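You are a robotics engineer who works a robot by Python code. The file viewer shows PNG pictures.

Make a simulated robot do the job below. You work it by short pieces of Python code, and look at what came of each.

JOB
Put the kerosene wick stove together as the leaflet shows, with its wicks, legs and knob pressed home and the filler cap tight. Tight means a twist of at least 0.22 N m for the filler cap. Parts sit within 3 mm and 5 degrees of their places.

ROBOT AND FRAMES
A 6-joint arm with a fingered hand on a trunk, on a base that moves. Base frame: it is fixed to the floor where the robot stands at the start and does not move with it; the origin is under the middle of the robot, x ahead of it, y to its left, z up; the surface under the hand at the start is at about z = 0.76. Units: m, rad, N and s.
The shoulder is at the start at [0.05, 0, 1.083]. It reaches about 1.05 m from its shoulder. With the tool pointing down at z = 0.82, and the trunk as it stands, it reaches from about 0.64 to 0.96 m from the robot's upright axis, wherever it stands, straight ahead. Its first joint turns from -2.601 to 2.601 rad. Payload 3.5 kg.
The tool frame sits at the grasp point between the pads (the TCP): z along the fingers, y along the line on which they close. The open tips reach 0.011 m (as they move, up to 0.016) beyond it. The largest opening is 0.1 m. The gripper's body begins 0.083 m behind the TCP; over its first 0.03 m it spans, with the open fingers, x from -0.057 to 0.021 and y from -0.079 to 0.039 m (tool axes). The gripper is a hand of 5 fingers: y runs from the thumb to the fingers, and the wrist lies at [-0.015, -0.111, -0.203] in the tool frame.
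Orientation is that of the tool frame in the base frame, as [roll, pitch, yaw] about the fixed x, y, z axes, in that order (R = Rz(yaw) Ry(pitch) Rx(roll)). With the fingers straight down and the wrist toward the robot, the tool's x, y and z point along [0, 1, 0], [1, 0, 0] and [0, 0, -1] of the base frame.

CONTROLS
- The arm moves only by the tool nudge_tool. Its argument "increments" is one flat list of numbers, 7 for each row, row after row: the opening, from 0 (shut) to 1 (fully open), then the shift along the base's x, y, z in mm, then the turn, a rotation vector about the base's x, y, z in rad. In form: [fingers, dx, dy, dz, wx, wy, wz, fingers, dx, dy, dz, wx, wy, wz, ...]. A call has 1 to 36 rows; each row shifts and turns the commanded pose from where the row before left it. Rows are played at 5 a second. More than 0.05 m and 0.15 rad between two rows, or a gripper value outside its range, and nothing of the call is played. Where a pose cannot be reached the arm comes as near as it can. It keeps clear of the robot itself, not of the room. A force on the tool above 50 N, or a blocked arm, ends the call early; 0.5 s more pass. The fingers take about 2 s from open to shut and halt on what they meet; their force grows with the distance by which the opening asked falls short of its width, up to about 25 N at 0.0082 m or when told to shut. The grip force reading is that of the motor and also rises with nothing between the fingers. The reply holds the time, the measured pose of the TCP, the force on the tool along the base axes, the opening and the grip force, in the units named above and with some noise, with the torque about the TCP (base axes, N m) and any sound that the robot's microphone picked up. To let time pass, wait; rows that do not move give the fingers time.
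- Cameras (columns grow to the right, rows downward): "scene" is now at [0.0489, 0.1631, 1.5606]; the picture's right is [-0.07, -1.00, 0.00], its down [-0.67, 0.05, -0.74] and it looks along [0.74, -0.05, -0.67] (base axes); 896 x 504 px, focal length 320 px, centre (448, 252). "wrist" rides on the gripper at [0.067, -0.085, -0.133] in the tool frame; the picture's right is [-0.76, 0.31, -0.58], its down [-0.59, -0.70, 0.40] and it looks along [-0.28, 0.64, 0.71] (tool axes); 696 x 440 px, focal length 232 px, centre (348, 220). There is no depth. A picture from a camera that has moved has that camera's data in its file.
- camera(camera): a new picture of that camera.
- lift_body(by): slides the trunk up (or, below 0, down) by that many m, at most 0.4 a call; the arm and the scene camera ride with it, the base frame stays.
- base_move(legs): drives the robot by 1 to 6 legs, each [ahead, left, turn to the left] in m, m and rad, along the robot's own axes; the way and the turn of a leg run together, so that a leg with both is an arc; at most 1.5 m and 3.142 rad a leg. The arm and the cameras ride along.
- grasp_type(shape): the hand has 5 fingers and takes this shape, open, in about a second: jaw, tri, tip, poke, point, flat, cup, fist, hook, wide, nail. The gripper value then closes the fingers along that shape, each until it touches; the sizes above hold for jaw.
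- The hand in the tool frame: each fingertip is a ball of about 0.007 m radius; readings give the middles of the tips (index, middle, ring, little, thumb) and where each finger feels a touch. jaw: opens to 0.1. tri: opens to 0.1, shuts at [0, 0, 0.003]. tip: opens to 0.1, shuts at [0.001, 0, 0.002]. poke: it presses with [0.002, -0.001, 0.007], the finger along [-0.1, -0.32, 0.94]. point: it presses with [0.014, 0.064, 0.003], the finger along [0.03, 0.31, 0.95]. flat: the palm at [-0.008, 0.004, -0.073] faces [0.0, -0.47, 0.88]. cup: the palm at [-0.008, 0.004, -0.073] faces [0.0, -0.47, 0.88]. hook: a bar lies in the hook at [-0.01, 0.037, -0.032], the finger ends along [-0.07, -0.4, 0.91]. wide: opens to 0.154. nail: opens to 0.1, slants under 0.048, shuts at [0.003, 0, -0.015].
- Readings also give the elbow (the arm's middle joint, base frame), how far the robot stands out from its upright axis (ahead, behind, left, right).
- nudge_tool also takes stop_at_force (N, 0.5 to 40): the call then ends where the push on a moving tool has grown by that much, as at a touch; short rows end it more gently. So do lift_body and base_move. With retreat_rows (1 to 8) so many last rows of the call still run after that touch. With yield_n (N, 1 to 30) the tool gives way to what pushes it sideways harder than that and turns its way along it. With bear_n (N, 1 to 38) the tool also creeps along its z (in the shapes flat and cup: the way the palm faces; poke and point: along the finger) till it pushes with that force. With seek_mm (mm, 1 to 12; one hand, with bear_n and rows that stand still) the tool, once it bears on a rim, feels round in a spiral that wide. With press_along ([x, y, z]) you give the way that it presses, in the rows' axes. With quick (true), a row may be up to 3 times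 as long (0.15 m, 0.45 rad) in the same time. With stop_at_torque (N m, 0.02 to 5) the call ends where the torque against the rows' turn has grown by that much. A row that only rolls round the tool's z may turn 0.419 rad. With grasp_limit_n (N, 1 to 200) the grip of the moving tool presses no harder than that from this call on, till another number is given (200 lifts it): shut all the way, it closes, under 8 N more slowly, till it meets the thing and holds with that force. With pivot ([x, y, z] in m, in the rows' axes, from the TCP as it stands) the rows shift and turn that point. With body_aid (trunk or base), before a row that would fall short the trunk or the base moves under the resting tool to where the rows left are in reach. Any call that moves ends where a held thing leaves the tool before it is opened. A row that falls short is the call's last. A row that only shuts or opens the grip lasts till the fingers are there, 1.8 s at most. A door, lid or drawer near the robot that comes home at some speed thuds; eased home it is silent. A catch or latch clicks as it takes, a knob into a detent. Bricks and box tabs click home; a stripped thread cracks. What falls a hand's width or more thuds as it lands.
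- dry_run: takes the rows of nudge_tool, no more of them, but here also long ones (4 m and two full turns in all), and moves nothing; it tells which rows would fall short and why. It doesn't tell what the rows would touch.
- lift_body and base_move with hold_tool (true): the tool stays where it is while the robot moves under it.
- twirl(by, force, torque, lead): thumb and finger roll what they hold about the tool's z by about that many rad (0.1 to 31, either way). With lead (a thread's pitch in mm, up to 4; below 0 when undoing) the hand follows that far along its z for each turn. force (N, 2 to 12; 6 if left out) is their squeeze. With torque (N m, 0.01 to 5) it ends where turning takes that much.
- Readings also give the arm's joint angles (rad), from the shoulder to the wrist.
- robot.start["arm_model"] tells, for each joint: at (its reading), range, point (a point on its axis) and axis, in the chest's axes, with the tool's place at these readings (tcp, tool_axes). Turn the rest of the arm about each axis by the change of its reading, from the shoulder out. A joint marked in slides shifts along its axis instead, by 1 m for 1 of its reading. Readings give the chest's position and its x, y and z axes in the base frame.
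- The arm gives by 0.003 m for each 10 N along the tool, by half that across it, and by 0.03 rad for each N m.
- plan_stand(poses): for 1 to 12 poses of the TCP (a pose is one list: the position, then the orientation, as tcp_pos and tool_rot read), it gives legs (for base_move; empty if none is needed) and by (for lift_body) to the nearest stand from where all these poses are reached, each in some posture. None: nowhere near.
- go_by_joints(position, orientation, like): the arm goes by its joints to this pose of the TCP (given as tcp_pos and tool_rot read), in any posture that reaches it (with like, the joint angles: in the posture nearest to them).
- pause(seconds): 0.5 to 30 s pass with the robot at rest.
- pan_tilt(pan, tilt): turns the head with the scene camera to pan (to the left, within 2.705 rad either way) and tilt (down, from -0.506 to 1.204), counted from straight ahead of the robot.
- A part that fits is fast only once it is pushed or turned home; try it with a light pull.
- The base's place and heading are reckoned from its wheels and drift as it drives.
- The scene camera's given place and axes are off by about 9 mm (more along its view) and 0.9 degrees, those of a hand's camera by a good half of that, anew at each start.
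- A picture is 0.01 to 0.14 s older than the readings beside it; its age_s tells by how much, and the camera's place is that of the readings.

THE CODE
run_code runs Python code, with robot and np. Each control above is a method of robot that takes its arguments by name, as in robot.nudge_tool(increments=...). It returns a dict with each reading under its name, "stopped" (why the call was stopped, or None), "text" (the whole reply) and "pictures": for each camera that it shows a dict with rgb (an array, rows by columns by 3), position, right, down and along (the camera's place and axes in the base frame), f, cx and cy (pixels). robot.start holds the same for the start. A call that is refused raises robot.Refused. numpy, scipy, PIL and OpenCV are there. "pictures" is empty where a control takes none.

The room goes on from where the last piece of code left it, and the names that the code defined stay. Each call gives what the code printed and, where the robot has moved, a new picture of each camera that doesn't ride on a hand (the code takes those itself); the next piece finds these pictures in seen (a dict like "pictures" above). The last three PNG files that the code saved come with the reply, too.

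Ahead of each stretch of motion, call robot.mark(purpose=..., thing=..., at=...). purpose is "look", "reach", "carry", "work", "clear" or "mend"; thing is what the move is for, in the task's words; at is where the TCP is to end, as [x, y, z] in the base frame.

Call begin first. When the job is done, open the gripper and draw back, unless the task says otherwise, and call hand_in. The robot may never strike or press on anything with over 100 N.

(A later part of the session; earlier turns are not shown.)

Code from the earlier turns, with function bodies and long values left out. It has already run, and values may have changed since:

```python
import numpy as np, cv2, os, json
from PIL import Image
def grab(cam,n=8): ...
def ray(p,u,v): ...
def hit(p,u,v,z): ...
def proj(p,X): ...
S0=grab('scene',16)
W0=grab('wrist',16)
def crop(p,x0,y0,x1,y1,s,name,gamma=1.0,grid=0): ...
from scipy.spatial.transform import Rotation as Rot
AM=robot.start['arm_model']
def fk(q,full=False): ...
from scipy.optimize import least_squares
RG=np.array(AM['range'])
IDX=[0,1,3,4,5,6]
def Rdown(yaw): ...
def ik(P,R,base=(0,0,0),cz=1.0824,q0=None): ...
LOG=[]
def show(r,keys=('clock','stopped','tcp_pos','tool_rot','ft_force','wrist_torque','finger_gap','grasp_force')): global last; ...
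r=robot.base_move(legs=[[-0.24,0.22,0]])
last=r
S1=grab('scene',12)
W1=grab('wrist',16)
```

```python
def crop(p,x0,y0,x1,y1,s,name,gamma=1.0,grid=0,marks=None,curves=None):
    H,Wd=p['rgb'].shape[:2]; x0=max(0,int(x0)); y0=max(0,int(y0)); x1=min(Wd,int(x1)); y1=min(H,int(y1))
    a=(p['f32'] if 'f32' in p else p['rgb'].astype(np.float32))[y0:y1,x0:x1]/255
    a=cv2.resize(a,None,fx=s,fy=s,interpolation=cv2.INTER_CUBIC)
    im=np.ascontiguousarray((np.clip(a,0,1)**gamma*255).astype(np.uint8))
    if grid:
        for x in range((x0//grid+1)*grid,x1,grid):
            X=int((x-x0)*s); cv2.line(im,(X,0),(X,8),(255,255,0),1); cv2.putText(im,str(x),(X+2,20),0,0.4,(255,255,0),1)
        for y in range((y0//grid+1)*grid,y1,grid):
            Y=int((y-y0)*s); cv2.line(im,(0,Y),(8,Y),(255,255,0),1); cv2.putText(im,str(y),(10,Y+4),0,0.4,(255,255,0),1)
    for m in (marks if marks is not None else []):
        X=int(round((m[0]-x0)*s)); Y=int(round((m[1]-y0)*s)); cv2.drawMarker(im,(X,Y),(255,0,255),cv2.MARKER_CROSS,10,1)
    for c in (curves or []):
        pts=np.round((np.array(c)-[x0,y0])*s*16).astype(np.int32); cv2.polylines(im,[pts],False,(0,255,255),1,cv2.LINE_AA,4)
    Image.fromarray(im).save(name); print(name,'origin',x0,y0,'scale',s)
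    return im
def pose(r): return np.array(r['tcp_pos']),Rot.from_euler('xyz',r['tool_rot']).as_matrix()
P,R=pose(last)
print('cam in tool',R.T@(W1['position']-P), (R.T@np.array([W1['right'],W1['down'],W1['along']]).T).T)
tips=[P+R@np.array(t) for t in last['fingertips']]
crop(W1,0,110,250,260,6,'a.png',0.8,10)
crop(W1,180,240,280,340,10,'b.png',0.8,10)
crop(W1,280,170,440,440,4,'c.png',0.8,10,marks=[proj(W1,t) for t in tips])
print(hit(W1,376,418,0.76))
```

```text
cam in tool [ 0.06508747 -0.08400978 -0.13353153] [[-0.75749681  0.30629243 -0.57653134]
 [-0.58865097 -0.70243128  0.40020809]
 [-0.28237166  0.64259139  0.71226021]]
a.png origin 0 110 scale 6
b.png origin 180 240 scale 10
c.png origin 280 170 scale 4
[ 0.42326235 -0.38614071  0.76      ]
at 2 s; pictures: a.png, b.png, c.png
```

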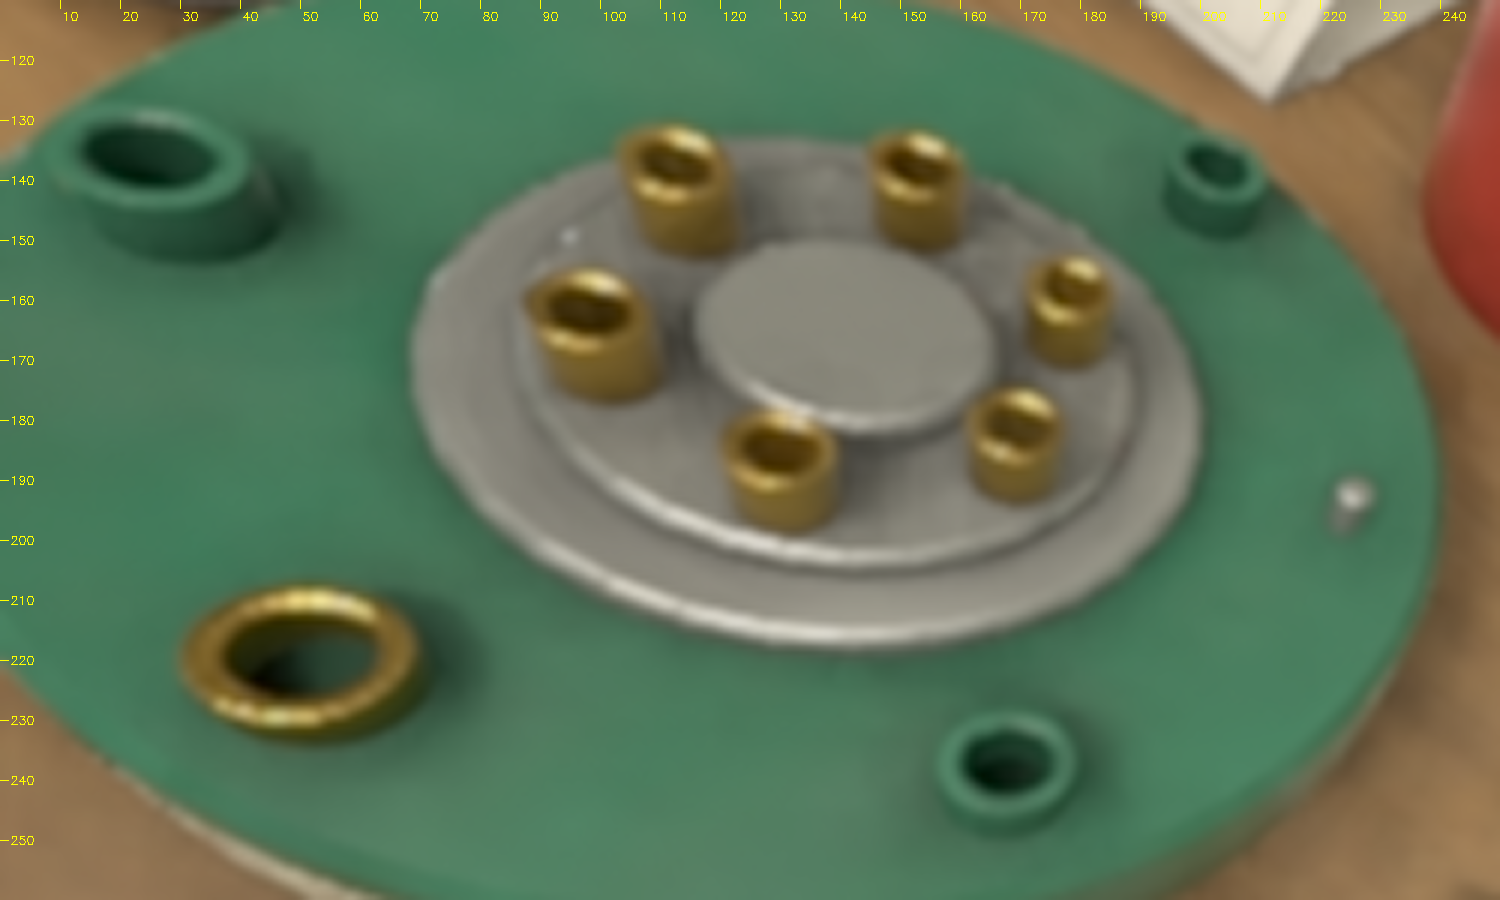

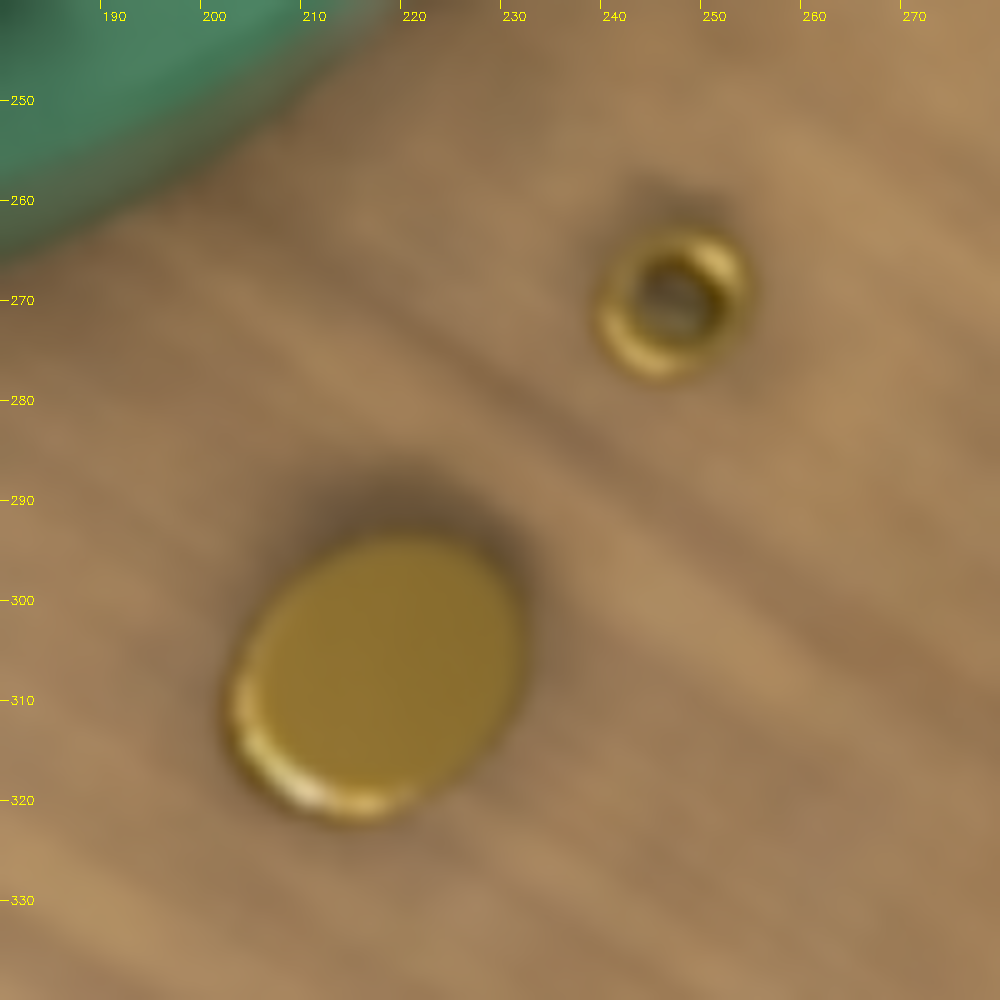

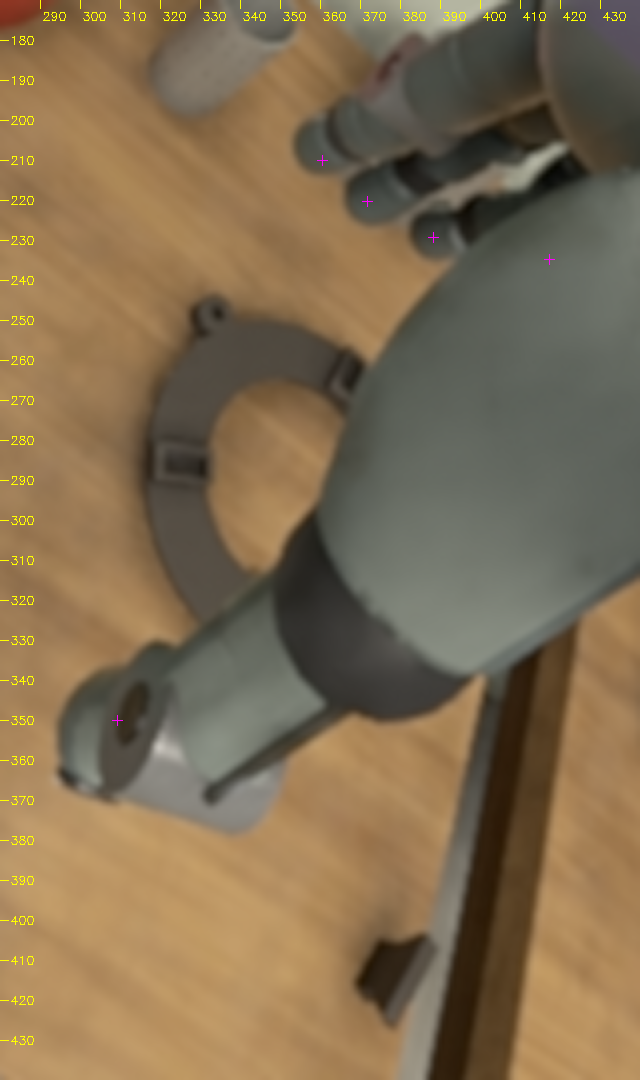

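```python
for i in range(4):
    w=robot.camera(camera='wrist'); q=w['pictures']['wrist']; print(q['position'],q['along'],q['right'],w['taken'])
print(w['text'])
for i in range(2):
    w=robot.camera(camera='scene'); q=w['pictures']['scene']; print(q['position'],q['along'],q['right'])
print(os.listdir('.'))
crop(S1,455,235,570,310,12,'a.png',0.8,10)
crop(S1,350,225,455,305,12,'b.png',0.8,10)
crop(S0,485,330,525,380,20,'c.png',0.8,10)
```

```text
[ 0.3867 -0.0055  1.1871] [ 0.6432 -0.2791 -0.713 ] [ 0.3119 -0.755   0.5768] 
[ 0.3867 -0.0055  1.1871] [ 0.6432 -0.2791 -0.713 ] [ 0.3119 -0.755   0.5768] 
[ 0.3867 -0.0055  1.1871] [ 0.6432 -0.2791 -0.713 ] [ 0.3119 -0.755   0.5768] 
[ 0.3867 -0.0055  1.1871] [ 0.6432 -0.2791 -0.713 ] [ 0.3119 -0.755   0.5768] 
taken
[-0.1938  0.3809  1.5607] [ 0.7383 -0.0493 -0.6727] [-6.690e-02 -9.978e-01 -2.000e-04]
[-0.1938  0.3809  1.5607] [ 0.7383 -0.0493 -0.6727] [-6.690e-02 -9.978e-01 -2.000e-04]
['now.json', '.link', '.new', 'a.png', '.mark', 'c.png', 'w.png', '.shown', 'printed.txt', 'pics', 'b.png']
a.png origin 455 235 scale 12
b.png origin 350 225 scale 12
c.png origin 485 330 scale 20
at 2 s; pictures: a.png, b.png, c.png
```

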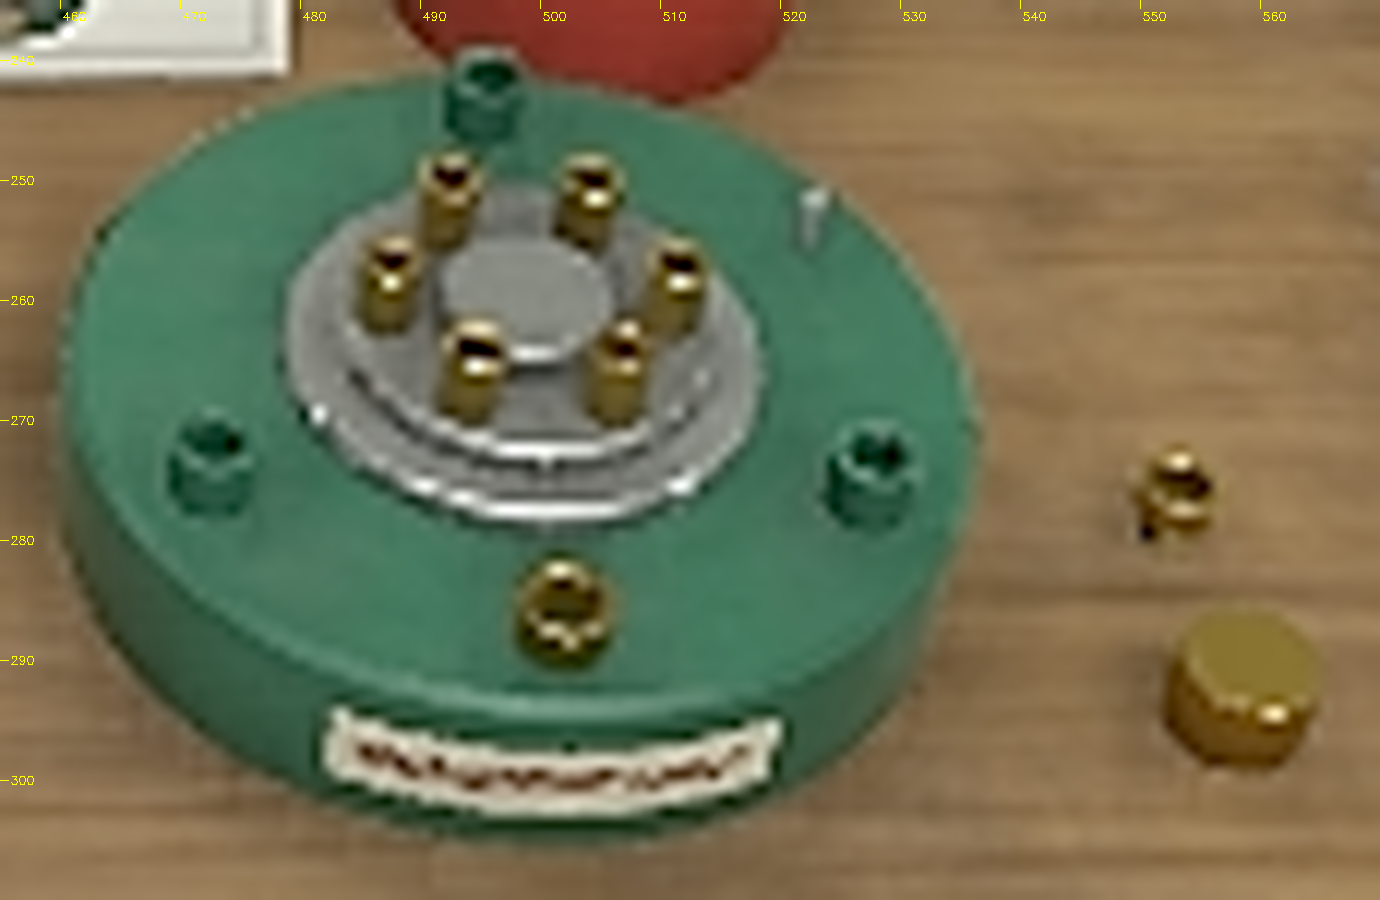

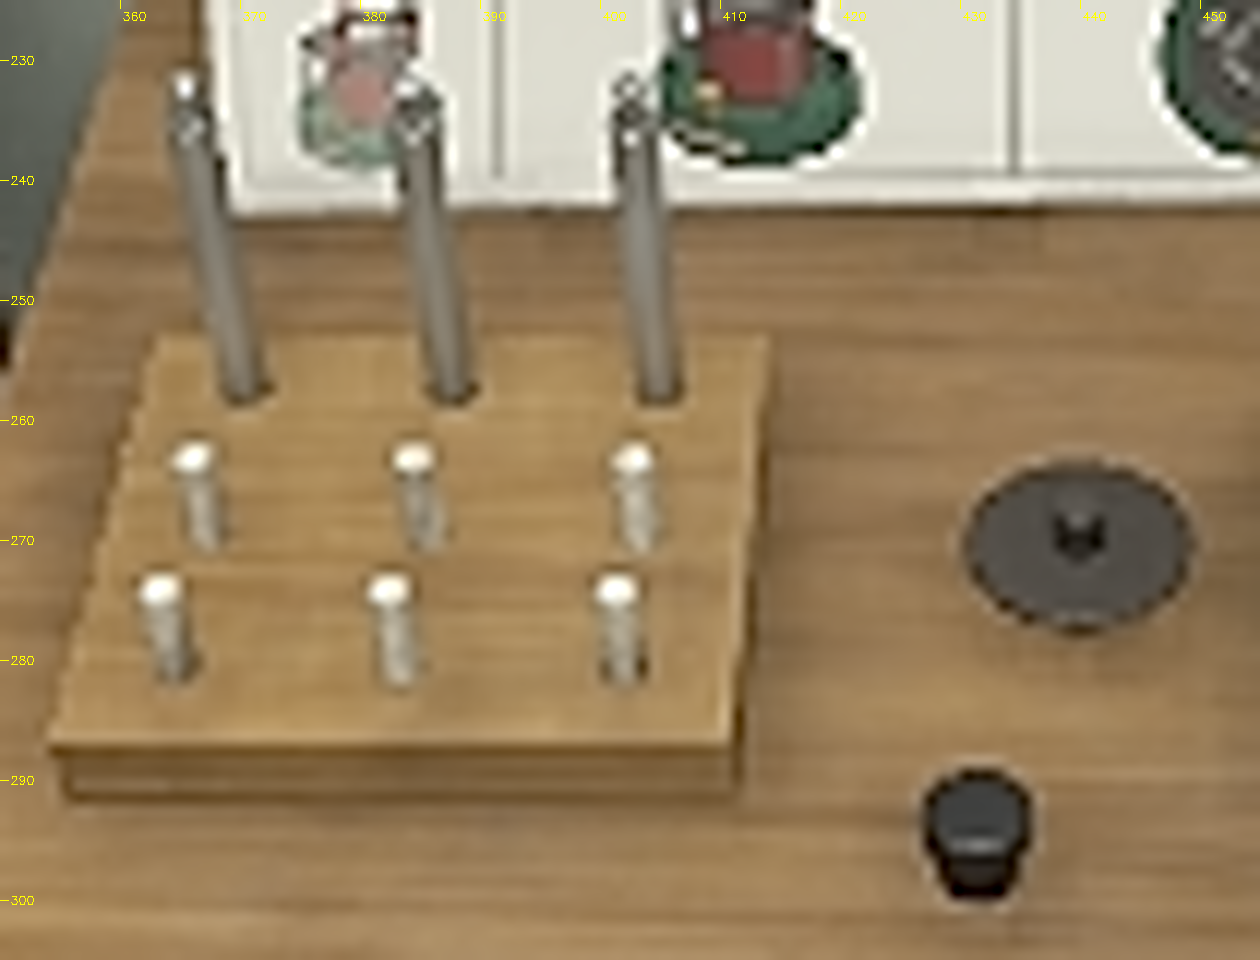

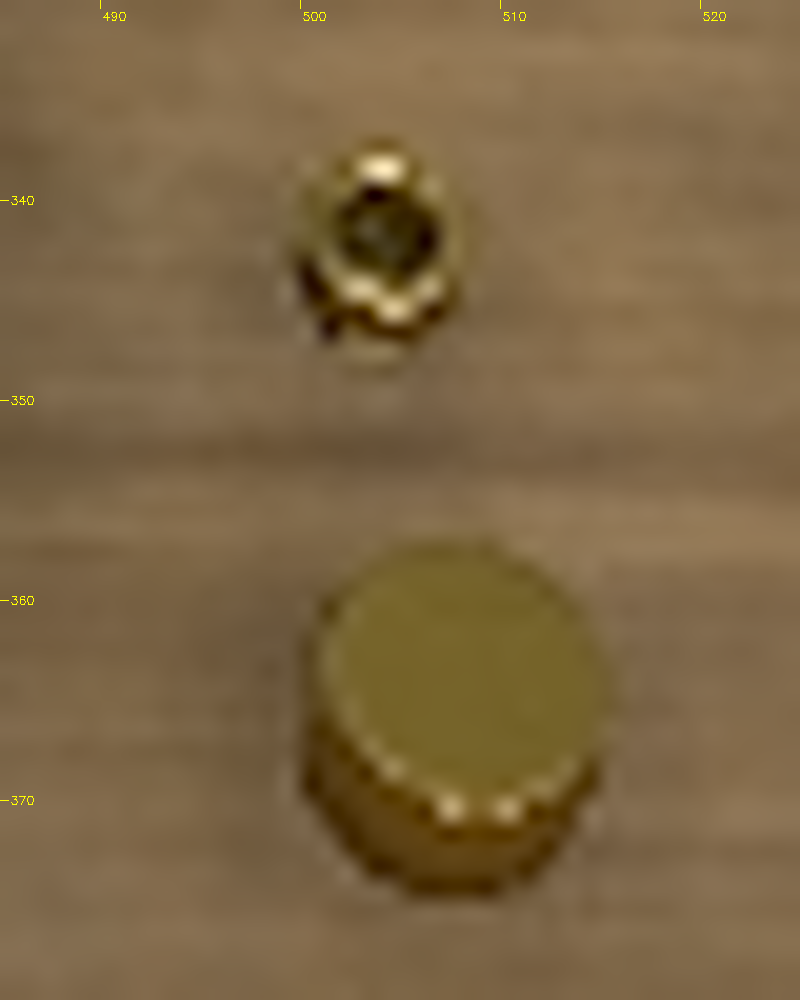

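```python
VIEWS={}; OBS=[]
def addview(n,p,kind,stand): p['kind']=kind; p['stand']=stand; VIEWS[n]=p
addview('S0',S0,'scene',0); addview('W0',W0,'wrist',0); addview('S1',S1,'scene',1); addview('W1',W1,'wrist',1)
def addobs(view,x0,y0,s,d,sig=0.35):
    global OBS
    OBS=[o for o in OBS if not(o[0]==view and o[1] in d)]
    for k,(X,Y) in d.items(): OBS.append((view,k,x0+X/s,y0+Y/s,sig))
addobs('S0',380,280,9,dict(Tfl=(435,289),Tfr=(563,289),Tl=(364,380),Tr=(630,381),Tnl=(425,481),Tnr=(561,482),Sf=(507,161),Sl=(183,570),Sr=(797,578),neck=(484,747),spin=(783,293),boss=(497,408)))
addobs('S0',485,330,20,dict(strainer=(385,235),cap=(465,680)))
addobs('S1',455,235,12,dict(Tfl=(451,177),Tfr=(592,180),Tl=(393,262),Tr=(679,265),Tnl=(474,347),Tnr=(624,349),Sf=(490,75),Sl=(212,440),Sr=(880,452),neck=(565,603),spin=(816,198),boss=(527,298),strainer=(1180,483),cap=(1247,662)))
addobs('W1',0,110,6,dict(Sl=(150,158),Sf=(1218,166),Sr=(1007,763),neck=(300,657),spin=(1355,495),Tnl=(585,309),Tnr=(780,448),Tr=(1016,426),Tfr=(1072,287),Tfl=(917,166),Tl=(674,164),boss=(845,331)),0.5)
addobs('W1',180,240,10,dict(strainer=(675,303),cap=(378,675)),0.4)
addobs('S0',245,275,9,dict(w3=(189,635),w2=(404,635),w1=(612,631),w6=(255,486),w5=(460,485),w4=(664,484),L3=(236,150),L2=(446,150),L1=(652,151),B3=(360,380),B2=(549,379),B1=(737,378),Rnl=(90,768),Rnr=(722,765),Rfr=(852,316),knob=(938,843),disc=(1107,531),disck=(1104,503)))
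addobs('S1',350,225,12,dict(w3=(160,589),w2=(389,590),w1=(617,590),w6=(194,458),w5=(413,459),w4=(633,459),L3=(184,87),L2=(407,90),L1=(628,90),B3=(243,390),B2=(452,390),B1=(660,390),Rnl=(48,745),Rnr=(728,744),Rfr=(769,338),knob=(978,812),disc=(1078,546),disck=(1078,512)))
addobs('W1',0,0,2,dict(disck=(60,172),Rnr=(28,22)),1.5); OBS=[o for o in OBS if not(o[0]=='W1' and o[1]=='Rnr')]
addobs('S0',425,220,7,dict(eye1=(761,571),eye2=(1155,579),eye3=(1050,873),inner=(546,249),outer=(835,130),red=(214,262)),0.5)
addobs('W0',20,270,5,dict(eye1=(595,137),eye2=(1139,490)))
addobs('W0',0,0,4,dict(inner=(664,664),outer=(1140,809)),0.7)
addobs('W1',280,170,4,dict(eye1=(211,313)),0.6)
addobs('S1',300,170,4,dict(inner=(983,165),red=(831,164)),0.6)
addobs('W1',0,0,2,dict(inner=(689,344),red=(567,237)),1.0)
CAL=dict(wrist=np.zeros(6),scene=np.zeros(6),stand={0:np.zeros(3),1:np.zeros(3)}); PTS={}; REF=1
def camof(p,cal=None):
    cal=cal or CAL
    R=np.array([p['right'],p['down'],p['along']]).T; u,_,vt=np.linalg.svd(R); R=u@vt
    e=cal[p['kind']]; o=np.array(p['position'])+R@e[:3]; R=R@Rot.from_rotvec(e[3:]).as_matrix()
    s=cal['stand'].get(p['stand'],np.zeros(3))
    if np.any(s):
        Rz=Rot.from_euler('z',s[2]).as_matrix(); o=Rz@o+[s[0],s[1],0]; R=Rz@R
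    return o,R
def cp(p,cal=None):
    o,R=camof(p,cal); q=dict(p); q.update(position=o,right=R[:,0],down=R[:,1],along=R[:,2]); return q
def tri(name):
    A=np.zeros((3,3)); b=np.zeros(3)
    for v,k,u,vv,s in OBS:
        if k==name:
            q=cp(VIEWS[v]); d=ray(q,u,vv); M=np.eye(3)-np.outer(d,d); A+=M; b+=M@q['position']
    A[2,2]+=1e-4; b[2]+=1e-4*0.8
    return np.linalg.solve(A,b)
EXTRA=[]   # functions (pts,cal)->residual list
def bundle(verbose=True):
    names=sorted({o[1] for o in OBS}); st=[s for s in sorted({VIEWS[o[0]]['stand'] for o in OBS}) if s!=REF]
    x0=np.r_[CAL['wrist'],CAL['scene'],np.ravel([CAL['stand'].get(s,np.zeros(3)) for s in st]),np.ravel([PTS[n] if n in PTS else tri(n) for n in names])]
    n0=12+3*len(st); ix={n:i for i,n in enumerate(names)}
    byv={}
    for o in OBS: byv.setdefault(o[0],[]).append(o)
    byv={v:(np.array([ix[o[1]] for o in l]),np.array([[o[2],o[3]] for o in l]),np.array([o[4] for o in l]),l) for v,l in byv.items()}
    def unp(x):
        cal=dict(wrist=x[:6],scene=x[6:12],stand={s:x[12+3*i:15+3*i] for i,s in enumerate(st)}); cal['stand'][REF]=np.zeros(3)
        return cal,x[n0:].reshape(-1,3)
    def f(x):
        cal,X=unp(x); r=[]
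        for v,(ii,uv,sg,l) in byv.items():
            p=VIEWS[v]; o,R=camof(p,cal); c=(X[ii]-o)@R
            r.append(((c[:,:2]/c[:,2:]*p['f']+[p['cx'],p['cy']]-uv)/sg[:,None]).ravel())
        r+= [x[:3]/0.003,x[3:6]/0.006,x[6:9]/0.007,x[9:12]/0.011]
        for s in st: r.append(cal['stand'][s]/[0.006,0.006,0.008])
        r.append((X[:,2]-0.8)/0.3)
        d={n:X[i] for n,i in ix.items()}
        for e in EXTRA: r.append(np.ravel(e(d,cal)))
        return np.concatenate(r)
    s=least_squares(f,x0,x_scale=0.001,loss='soft_l1',f_scale=2.0)
    cal,X=unp(s.x); CAL.update(cal); PTS.update({n:X[i].copy() for n,i in ix.items()})
    C=np.linalg.pinv(s.jac.T@s.jac); sd=np.sqrt(np.diag(C)); global PSD; PSD={n:sd[n0+3*i:n0+3*i+3] for n,i in ix.items()}
    if verbose:
        print('wrist',(cal['wrist']*1000).round(1),'sd',(sd[:6]*1000).round(1)); print('scene',(cal['scene']*1000).round(1),'stand',{k:(v*1000).round(1) for k,v in cal['stand'].items()})
        k=0
        for v,(ii,uv,sg,l) in byv.items():
            e=s.fun[k:k+2*len(ii)].reshape(-1,2)*sg[:,None]; k+=2*len(ii)
            print(v,'rms %.2f'%np.sqrt((e**2).mean()),[(l[i][1],e[i].round(1).tolist()) for i in range(len(l)) if np.abs(e[i]/sg[i]).max()>2.5],end='; ')
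        print()
def pp(*names):
    for n in names or sorted(PTS): print(n,(PTS[n]*1000).round(1),'+-',(PSD[n]*1000).round(1))
TUBES=['Tnl','Tnr','Tr','Tfr','Tfl','Tl']; SOCK=['Sl','Sr','Sf']
def samez(ns,s=0.0003): return lambda d,cal: (np.array([d[n][2] for n in ns])-np.mean([d[n][2] for n in ns]))/s
EXTRA=[samez(TUBES),samez(SOCK),samez(['w1','w2','w3','w4','w5','w6']),samez(['L1','L2','L3']),samez(['B1','B2','B3','Rnl','Rnr','Rfr'],0.001),samez(['eye1','eye2','eye3'])]
bundle(); pp()
```

```text
wrist [ 0.1  0.5  0.2  6.4  0.9 -0.2] sd [2.8 2.9 2.9 5.5 4.7 4.9]
scene [-2.4 -1.1 -0.1  3.1 13.1 -5.1] stand {0: array([-1.6,  0.2,  5.1]), 1: array([0., 0., 0.])}
S0 rms 0.13 []; S1 rms 0.15 []; W1 rms 0.25 []; W0 rms 0.06 []; 
B1 [635.3 465.1 792.8] +- [6.  5.3 6.2]
B2 [638.9 525.4 792.8] +- [6.2 5.7 6.2]
B3 [642.5 585.9 792.8] +- [6.4 6.2 6.2]
L1 [633.6 463.6 906.3] +- [5.8 5.2 5.6]
L2 [637.5 523.8 906.3] +- [6.  5.6 5.6]
L3 [641.5 584.9 906.3] +- [6.2 6.1 5.6]
Rfr [657.8 432.9 792.6] +- [6.1 5.1 6.2]
Rnl [508.6 622.3 792.4] +- [5.5 6.2 6.2]
Rnr [497.5 442.4 792.4] +- [5.  4.9 6.1]
Sf [647.5 145.7 840.7] +- [4.9 3.9 4.8]
Sl [504.4 244.5 840.6] +- [4.  3.9 4.8]
Sr [489.8  71.3 840.7] +- [3.8 3.4 4.8]
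Tfl [582.  170.3 861.3] +- [4.3 3.8 4.6]
Tfr [579.3 132.  861.3] +- [4.3 3.6 4.6]
Tl [549.9 192.2 861.4] +- [4.1 3.8 4.6]
Tnl [515.1 175.9 861.4] +- [3.9 3.6 4.6]
Tnr [512.4 137.  861.3] +- [3.9 3.5 4.6]
Tr [543.9 115.2 861.4] +- [4.  3.5 4.6]
boss [545.7 154.4 849.9] +- [4.2 3.7 4.9]
cap [457.9 -31.8 786.8] +- [3.9 3.6 5.4]
disc [582.3 344.8 774.2] +- [5.9 4.6 7. ]
disck [585.4 344.5 784.6] +- [5.  4.6 5.7]
eye1 [ 668.9 -162.   772.7] +- [5.2 4.4 5.2]
eye2 [ 651.2 -336.4  772.8] +- [5.3 5.3 5.2]
eye3 [ 510.1 -235.   772.8] +- [4.6 4.7 5.2]
inner [806.7 -81.  848.2] +- [6.  4.5 5. ]
knob [470.6 377.2 790.4] +- [5.  4.6 6.4]
neck [446.9 162.1 835.8] +- [3.7 3.5 4.8]
outer [ 865.  -234.7  864.5] +- [7.3 5.2 6.2]
red [773.8  80.1 878.1] +- [7.5 4.2 6.3]
spin [589.6  63.  840.3] +- [4.6 3.6 5.2]
strainer [526.  -35.8 784.1] +- [4.3 3.7 5.8]
w1 [522.8 470.2 825.8] +- [5.1 5.1 5.8]
w2 [525.9 529.5 825.8] +- [5.3 5.5 5.8]
w3 [529.8 590.1 825.8] +- [5.5 5.9 5.8]
w4 [572.5 467.  825.8] +- [5.4 5.1 5.8]
w5 [576.1 527.2 825.8] +- [5.6 5.5 5.8]
w6 [579.7 587.4 825.8] +- [5.8 6.  5.8]
at 2 s; pictures: none, as the robot has not moved
```

```python
robot.mark(purpose='reach',thing='strainer of the filler neck',at=[0.526,-0.036,0.785])
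r=robot.grasp_type(shape='tri'); show(r); print(r['fingertips'])
W1b=grab('wrist',16); S1b=grab('scene',8)
addview('W1b',W1b,'wrist',1); addview('S1b',S1b,'scene',1)
def circ(c,r,n=60):
    t=np.linspace(0,2*np.pi,n); return np.array(c)+np.c_[r*np.cos(t),r*np.sin(t),0*t]
def radius(p,c,u,v):
    q=cp(p); return np.linalg.norm((hit(q,u,v,c[2])-c)[:2])*1000
print('strainer',[round(radius(W1,PTS['strainer'],180+x/10,240+y/10),1) for x,y in [(592,310),(758,295),(690,228),(660,380)]], 'in',[round(radius(W1,PTS['strainer'],180+x/10,240+y/10),1) for x,y in [(628,305),(728,300),(680,252),(670,352)]])
print('cap',[round(radius(W1,PTS['cap'],180+x/10,240+y/10),1) for x,y in [(222,720),(530,640),(420,532),(350,825)]])
print('neck',[round(radius(W1,PTS['neck'],x/6,110+y/6),1) for x,y in [(180,660),(420,655),(310,586),(290,728)]],'in',[round(radius(W1,PTS['neck'],x/6,110+y/6),1) for x,y in [(224,657),(380,655),(305,614),(295,700)]])
print('tube',[round(radius(W1,PTS['Tnr'],x/6,110+y/6),1) for x,y in [(722,445),(838,452)]],'in',[round(radius(W1,PTS['Tnr'],x/6,110+y/6),1) for x,y in [(740,446),(820,450)]])
print('sock',[round(radius(W1,PTS['Sr'],x/6,110+y/6),1) for x,y in [(938,763),(1077,763)]],'in',[round(radius(W1,PTS['Sr'],x/6,110+y/6),1) for x,y in [(960,763),(1055,763)]])
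P,R=pose(r); tips=[P+R@np.array(t) for t in r['fingertips']]
crop(W1b,260,130,520,400,4,'a.png',0.7,20,marks=[proj(W1b,t) for t in tips])
crop(S1b,570,140,700,250,9,'b.png',0.8,10,marks=[proj(cp(S1b),t) for t in tips])
```

```text
clock=3.1 | stopped=None | tcp_pos=[0.4708, -0.0702, 1.0538] | tool_rot=[-3.14, 0.001, 1.577] | ft_force=[-0.6, 0.7, -0.3] | wrist_torque=[-0.04, 0.02, -0.03] | finger_gap=0.1001 | grasp_force=0.0
[[0.0094, 0.0559, -0.0009], [-0.0093, 0.0568, 0.0042], [-0.0237, -0.014, -0.0332], [-0.0352, -0.0138, -0.0402], [0.0009, -0.0579, 0.0028]]
strainer [np.float64(12.7), np.float64(13.4), np.float64(12.8), np.float64(12.9)] in [np.float64(7.2), np.float64(8.5), np.float64(8.5), np.float64(8.3)]
cap [np.float64(19.5), np.float64(20.4), np.float64(20.2), np.float64(20.2)]
neck [np.float64(12.7), np.float64(13.6), np.float64(13.7), np.float64(13.3)] in [np.float64(8.1), np.float64(8.9), np.float64(8.2), np.float64(8.1)]
tube [np.float64(8.1), np.float64(8.5)] in [np.float64(5.6), np.float64(5.9)]
sock [np.float64(11.2), np.float64(11.8)] in [np.float64(7.7), np.float64(8.0)]
a.png origin 260 130 scale 4
b.png origin 570 140 scale 9
at 3 s; pictures: scene, a.png, b.png
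```

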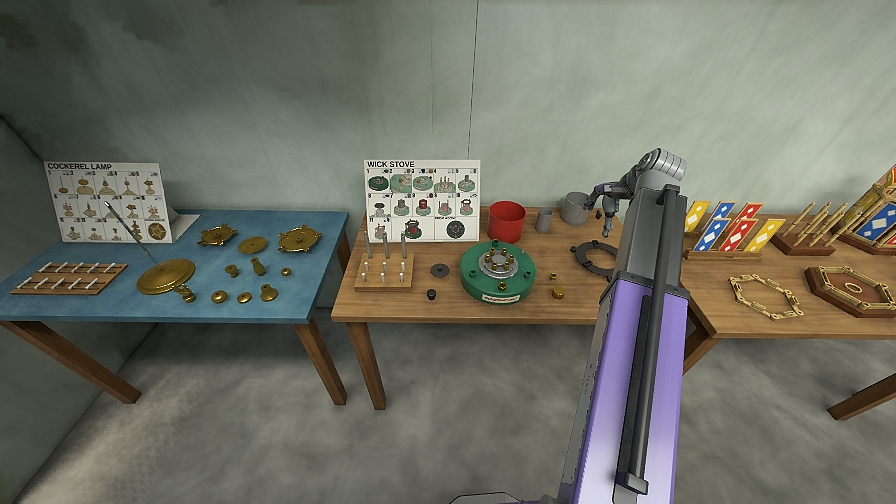

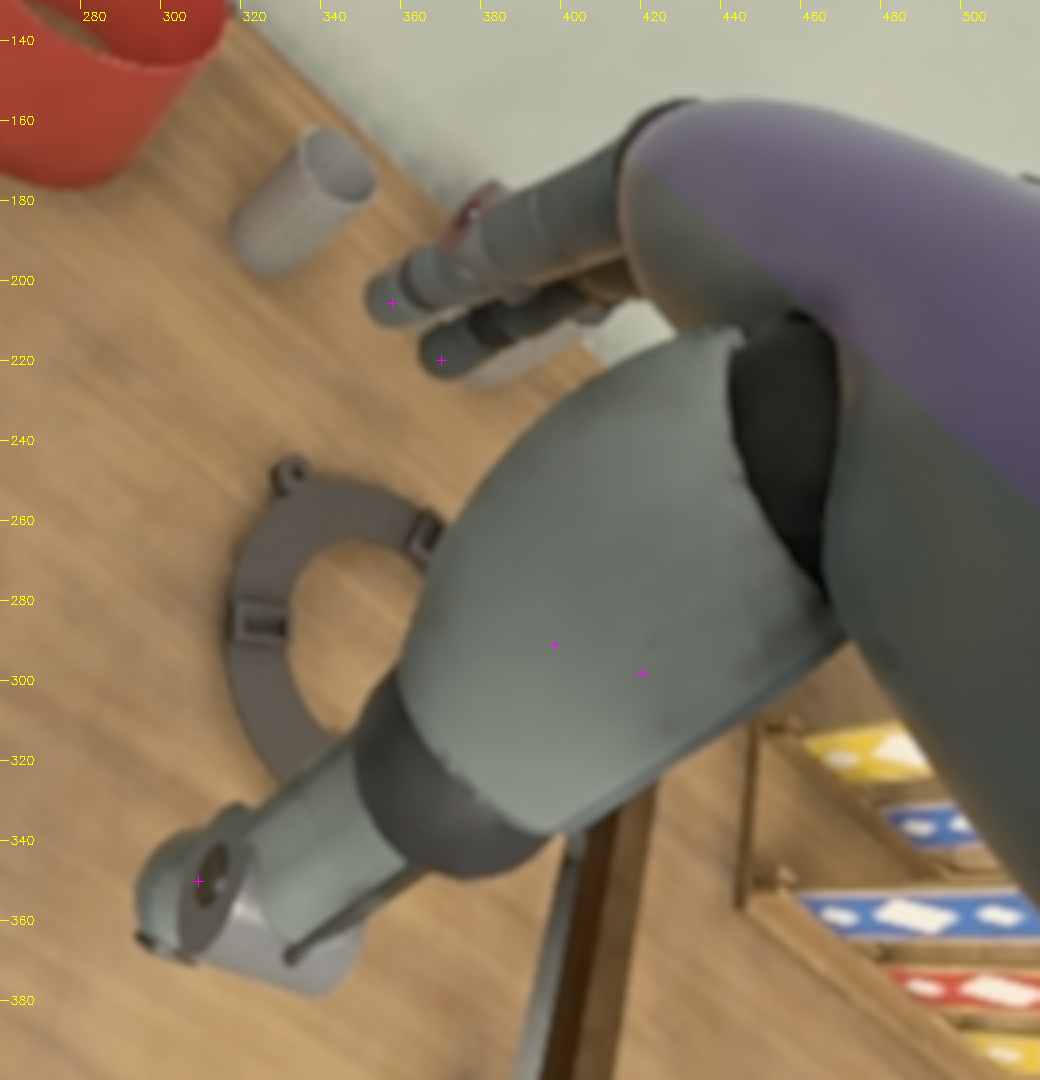

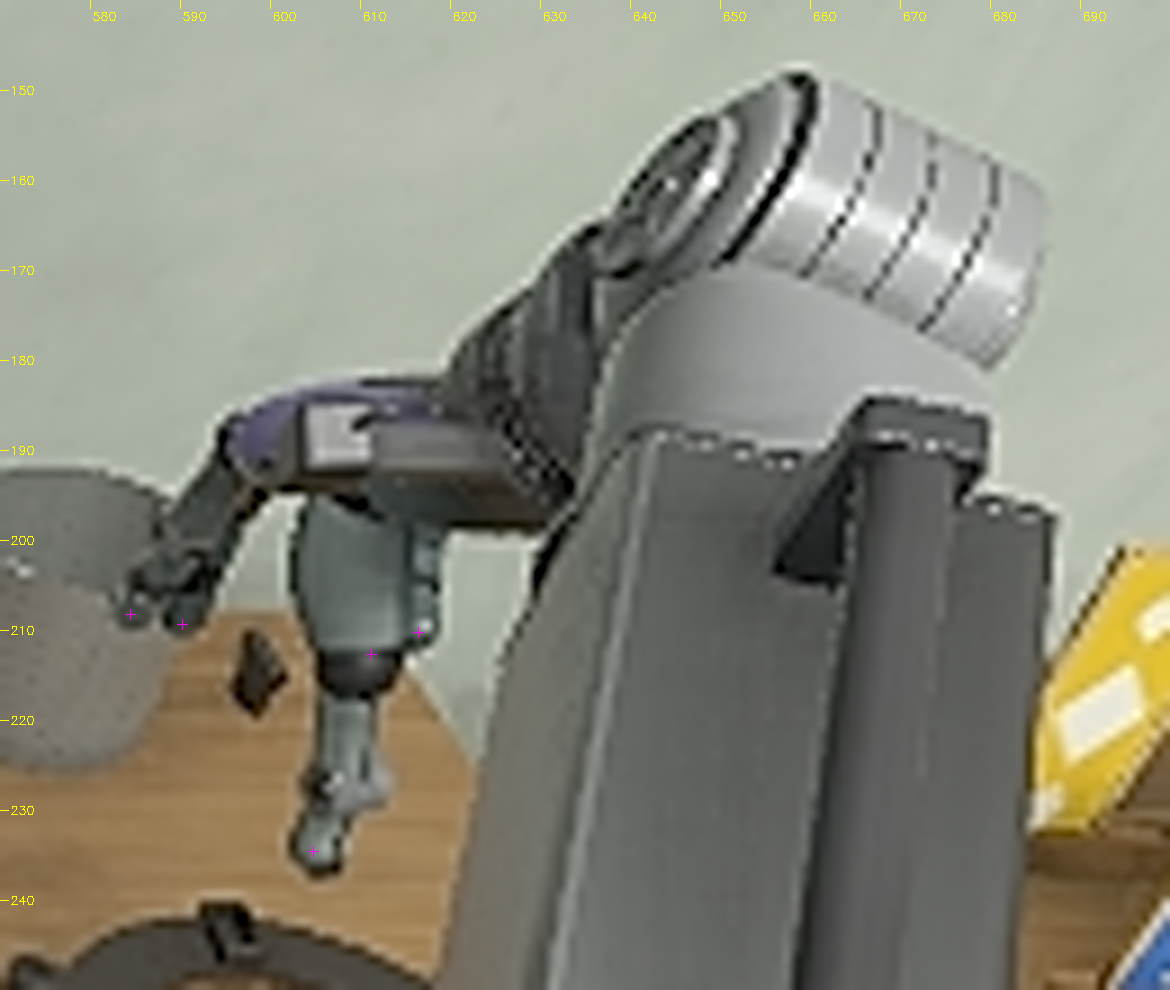

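```python
def camoff(r,p):
    P,R=pose(r); Rc=np.array([p['right'],p['down'],p['along']]).T
    return R.T@(p['position']-P), R.T@Rc
print(camoff(robot.start,W0)[0],camoff(r,W1b)[0],W1b['position'])
from scipy.interpolate import CubicSpline, PchipInterpolator
ST=dict(P=np.array(r['tcp_pos']),R=pose(r)[1],g=1.0)   # commanded pose as I track it
def yawof(R): return np.arctan2(R[1,1],R[0,1])
def plan(wps,R1=None,g=None,step=0.042,rstep=0.13,gspan=(0,1),rspan=(0,1),blend=0.03,nmin=1,ease=True):
    """rows along a rounded polyline from the commanded pose through wps"""
    P0,R0,g0=ST['P'],ST['R'],ST['g']; g=g0 if g is None else g; R1=R0 if R1 is None else R1
    pts=[P0]+[np.array(w,float) for w in wps]; dense=[pts[0]]
    for i in range(1,len(pts)-1):
        a,b,c=pts[i-1],pts[i],pts[i+1]; la,lc=np.linalg.norm(a-b),np.linalg.norm(c-b)
        pa=b+(a-b)/max(la,1e-9)*min(blend,la*(0.5 if i>1 else 0.7)); pc=b+(c-b)/max(lc,1e-9)*min(blend,lc*(0.5 if i<len(pts)-2 else 0.7))
        dense+=[(1-t)**2*pa+2*t*(1-t)*b+t*t*pc for t in np.linspace(0,1,12)]
    dense.append(pts[-1]); dense=np.array(dense); s=np.r_[0,np.cumsum(np.linalg.norm(np.diff(dense,axis=0),axis=1))]; L=s[-1]
    rv=Rot.from_matrix(R1@R0.T).as_rotvec(); A=np.linalg.norm(rv)
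    n=nmin
    while True:
        v=np.ones(n)
        if ease and n>=3: v=np.minimum(1,np.minimum((np.arange(n)+0.8)/2.0,(n-np.arange(n)-0.4)/2.4))
        u=np.r_[0,np.cumsum(v)]/v.sum(); ur=np.clip((u-rspan[0])/(rspan[1]-rspan[0]),0,1)
        if np.diff(u).max()*L<=step and np.diff(ur).max()*A<=rstep: break
        n+=1
    X=np.array([np.interp(u*L,s,dense[:,k]) for k in range(3)]).T if L>1e-9 else np.tile(P0,(n+1,1))
    ug=np.clip((u-gspan[0])/(gspan[1]-gspan[0]),0,1)
    return [[g0+(g-g0)*ug[i+1],*((X[i+1]-X[i])*1000),*(rv*(ur[i+1]-ur[i]))] for i in range(n)]
def play(rows,quiet=False,**kw):
    r=robot.nudge_tool(increments=[float(x) for row in rows for x in row],**kw)
    for row in rows:
        ST['P']=ST['P']+np.array(row[1:4])/1000; ST['R']=Rot.from_rotvec(row[4:7]).as_matrix()@ST['R']
    ST['g']=rows[-1][0]
    P,R=pose(r)
    if r['stopped'] or any(k in kw for k in('bear_n','yield_n','pivot')): ST['P'],ST['R']=P,R
    show(r); 
    print('   rows',len(rows),'cmd',(ST['P']*1000).round(1),'meas-cmd',((P-ST['P'])*1000).round(1),(Rot.from_matrix(R@ST['R'].T).as_rotvec()*1000).round(0))
    return r
def look(name,n=12,stand=None):
    p=grab('wrist',n); p['r']={k:v for k,v in last.items() if k!='pictures'}; addview(name,p,'wrist',STAND if stand is None else stand)
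    print('   camoff',(camoff(last,p)[0]*1000).round(1)); return p
def tipsw(r): 
    P,R=pose(r); return [P+R@np.array(t) for t in r['fingertips']]
STAND=1
tgt=PTS['strainer']+[0,0,0.055]
rows=plan([tgt+[0,0,0.05],tgt],Rdown(-0.2),g=0.48)
print(robot.dry_run(increments=[float(x) for row in rows for x in row])['text'])
r=play(rows); print(r['text'])
W2=look('W2')
crop(W2,0,0,696,440,2,'a.png',0.8,50,marks=[proj(cp(W2),PTS[k]) for k in PTS if (PTS[k]-W2['position'])@W2['along']>0.02])
crop(W2,240,200,400,380,6,'b.png',0.8,10,marks=[proj(cp(W2),t) for t in tipsw(r)+[PTS['strainer'],PTS['cap']]])
```

```text
[ 0.06693118 -0.08229795 -0.13208438] [ 0.06518747 -0.08400916 -0.13353163] [ 0.3866 -0.0054  1.1874]
every row is in reach
fingertips at the last pose, as now bent (base frame): [[0.58, -0.039, 0.84], [0.578, -0.057, 0.836], [0.506, -0.057, 0.873], [0.504, -0.068, 0.88], [0.468, -0.025, 0.837]]
clock=6.1 | stopped=None | tcp_pos=[0.525, -0.0378, 0.8431] | tool_rot=[3.139, -0.002, 1.373] | ft_force=[0.0, 0.0, 0.7] | wrist_torque=[-0.03, 0.0, -0.02] | finger_gap=0.0463 | grasp_force=0.0
   joints allow a turn about the tool's z of : [2.269, -1.745]
   rows 8 cmd [526.  -35.8 839.1] meas-cmd [-1. -2.  4.] [ 1. -3.  2.]
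clock: 6.1
tcp_pos: [0.525, -0.0378, 0.8431]
tool_rot: [3.139, -0.002, 1.373]
ft_force: [0.0, 0.0, 0.7]
wrist_torque: [-0.03, 0.0, -0.02]
finger_gap: 0.0463
grasp_force: 0.0
shape: tri
fingertips: [[0.0096, 0.0312, 0.0039], [-0.0091, 0.0314, 0.0045], [-0.0226, -0.0172, -0.0408], [-0.0329, -0.0168, -0.0489], [0.001, -0.031, 0.0037]]
joint angles: [0.396, 1.515, 0.0, 0.175, 0.154, -0.881, -0.253]
elbow: [0.3217, 0.0077, 1.0519]
joints allow a turn about the tool's z of: [2.269, -1.745]
trunk travel left (down, up): [-0.578, 0.132]
robot x, y, heading: [-0.2441, 0.2173, 0.007]
stands out: [0.826, 0.349, 0.315, 0.325]
chest position: [-0.2415, 0.2189, 1.0816]
chest axes: [[1.0, 0.006, -0.0009], [-0.006, 1.0, -0.0001], [0.0009, 0.0001, 1.0]]
head pan, tilt: [-0.073, 0.737]
   camoff [  67.5  -84.5 -133.7]
a.png origin 0 0 scale 2
b.png origin 240 200 scale 6
at 6 s; pictures: scene, a.png, b.png
```

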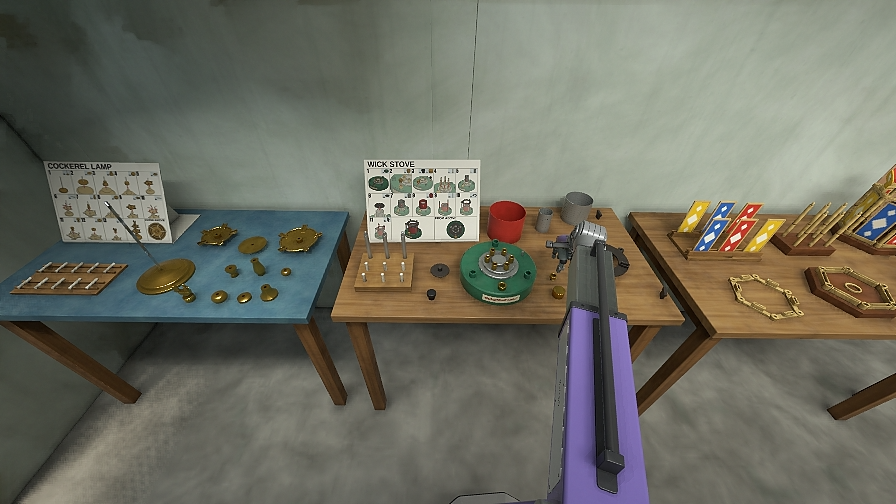

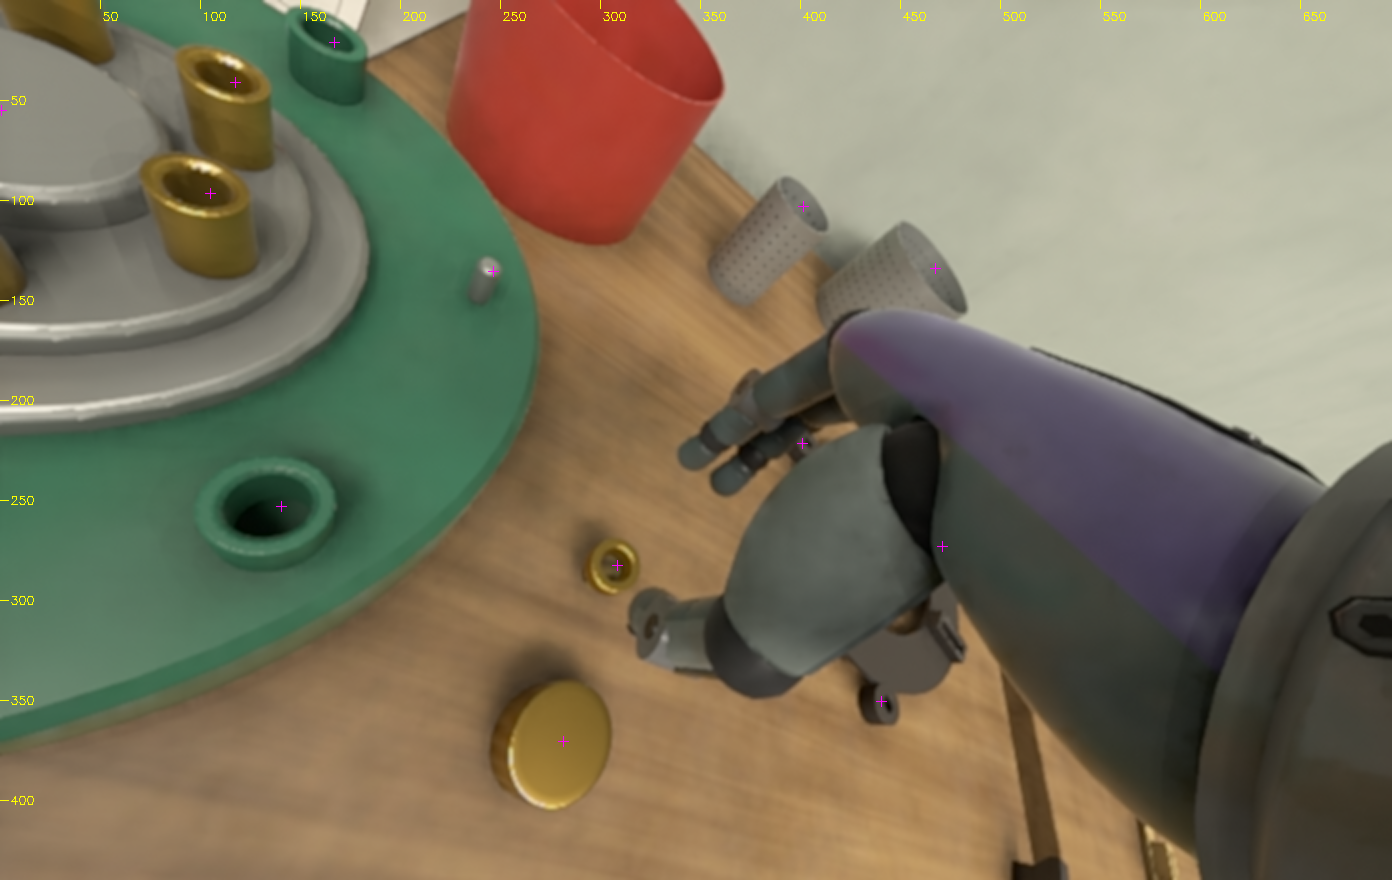

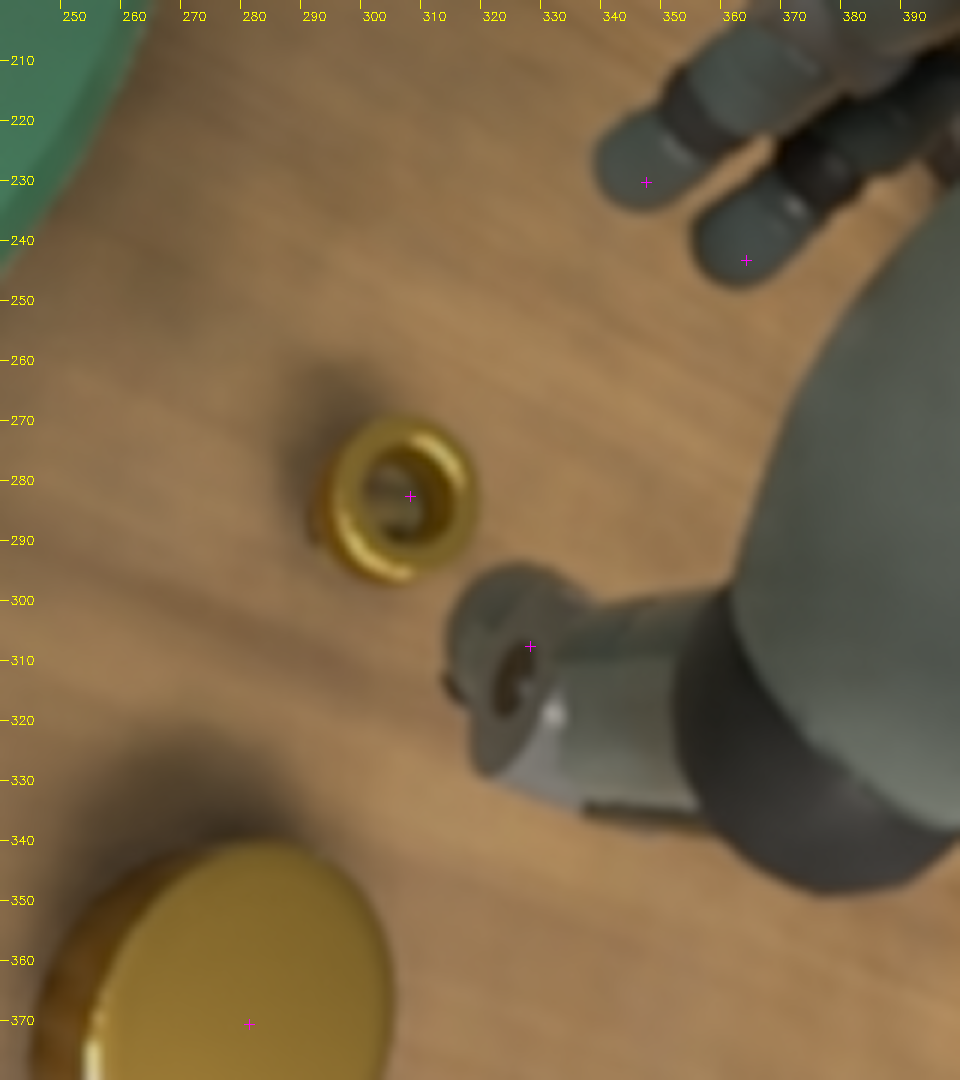

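```python
print(W2['position'],robot.camera(camera='wrist')['pictures']['wrist']['position'])
def fkw(r):
    P,R=fk(r['joint angles']); A=np.array(r['chest axes']).T
    return A@P+np.array(r['chest position']),A@R
for rr in (robot.start,LOG[0],LOG[1]): print((fkw(rr)[0]-np.array(rr['tcp_pos']))*1000)
crop(W2,50,0,270,160,6,'a.png',0.8,10)
crop(W2,85,215,320,415,6,'b.png',0.8,10)
crop(W2,340,75,500,375,4,'c.png',0.8,10)
```

```text
[0.455  0.0448 0.9767] [0.455  0.0448 0.9767]
[ 0.84666411  0.25742336 -0.61095435]
[-1.81043195  0.60855587  0.54477064]
[ 0.23300035  1.71349917 -0.34695861]
a.png origin 50 0 scale 6
b.png origin 85 215 scale 6
c.png origin 340 75 scale 4
at 6 s; pictures: a.png, b.png, c.png
```

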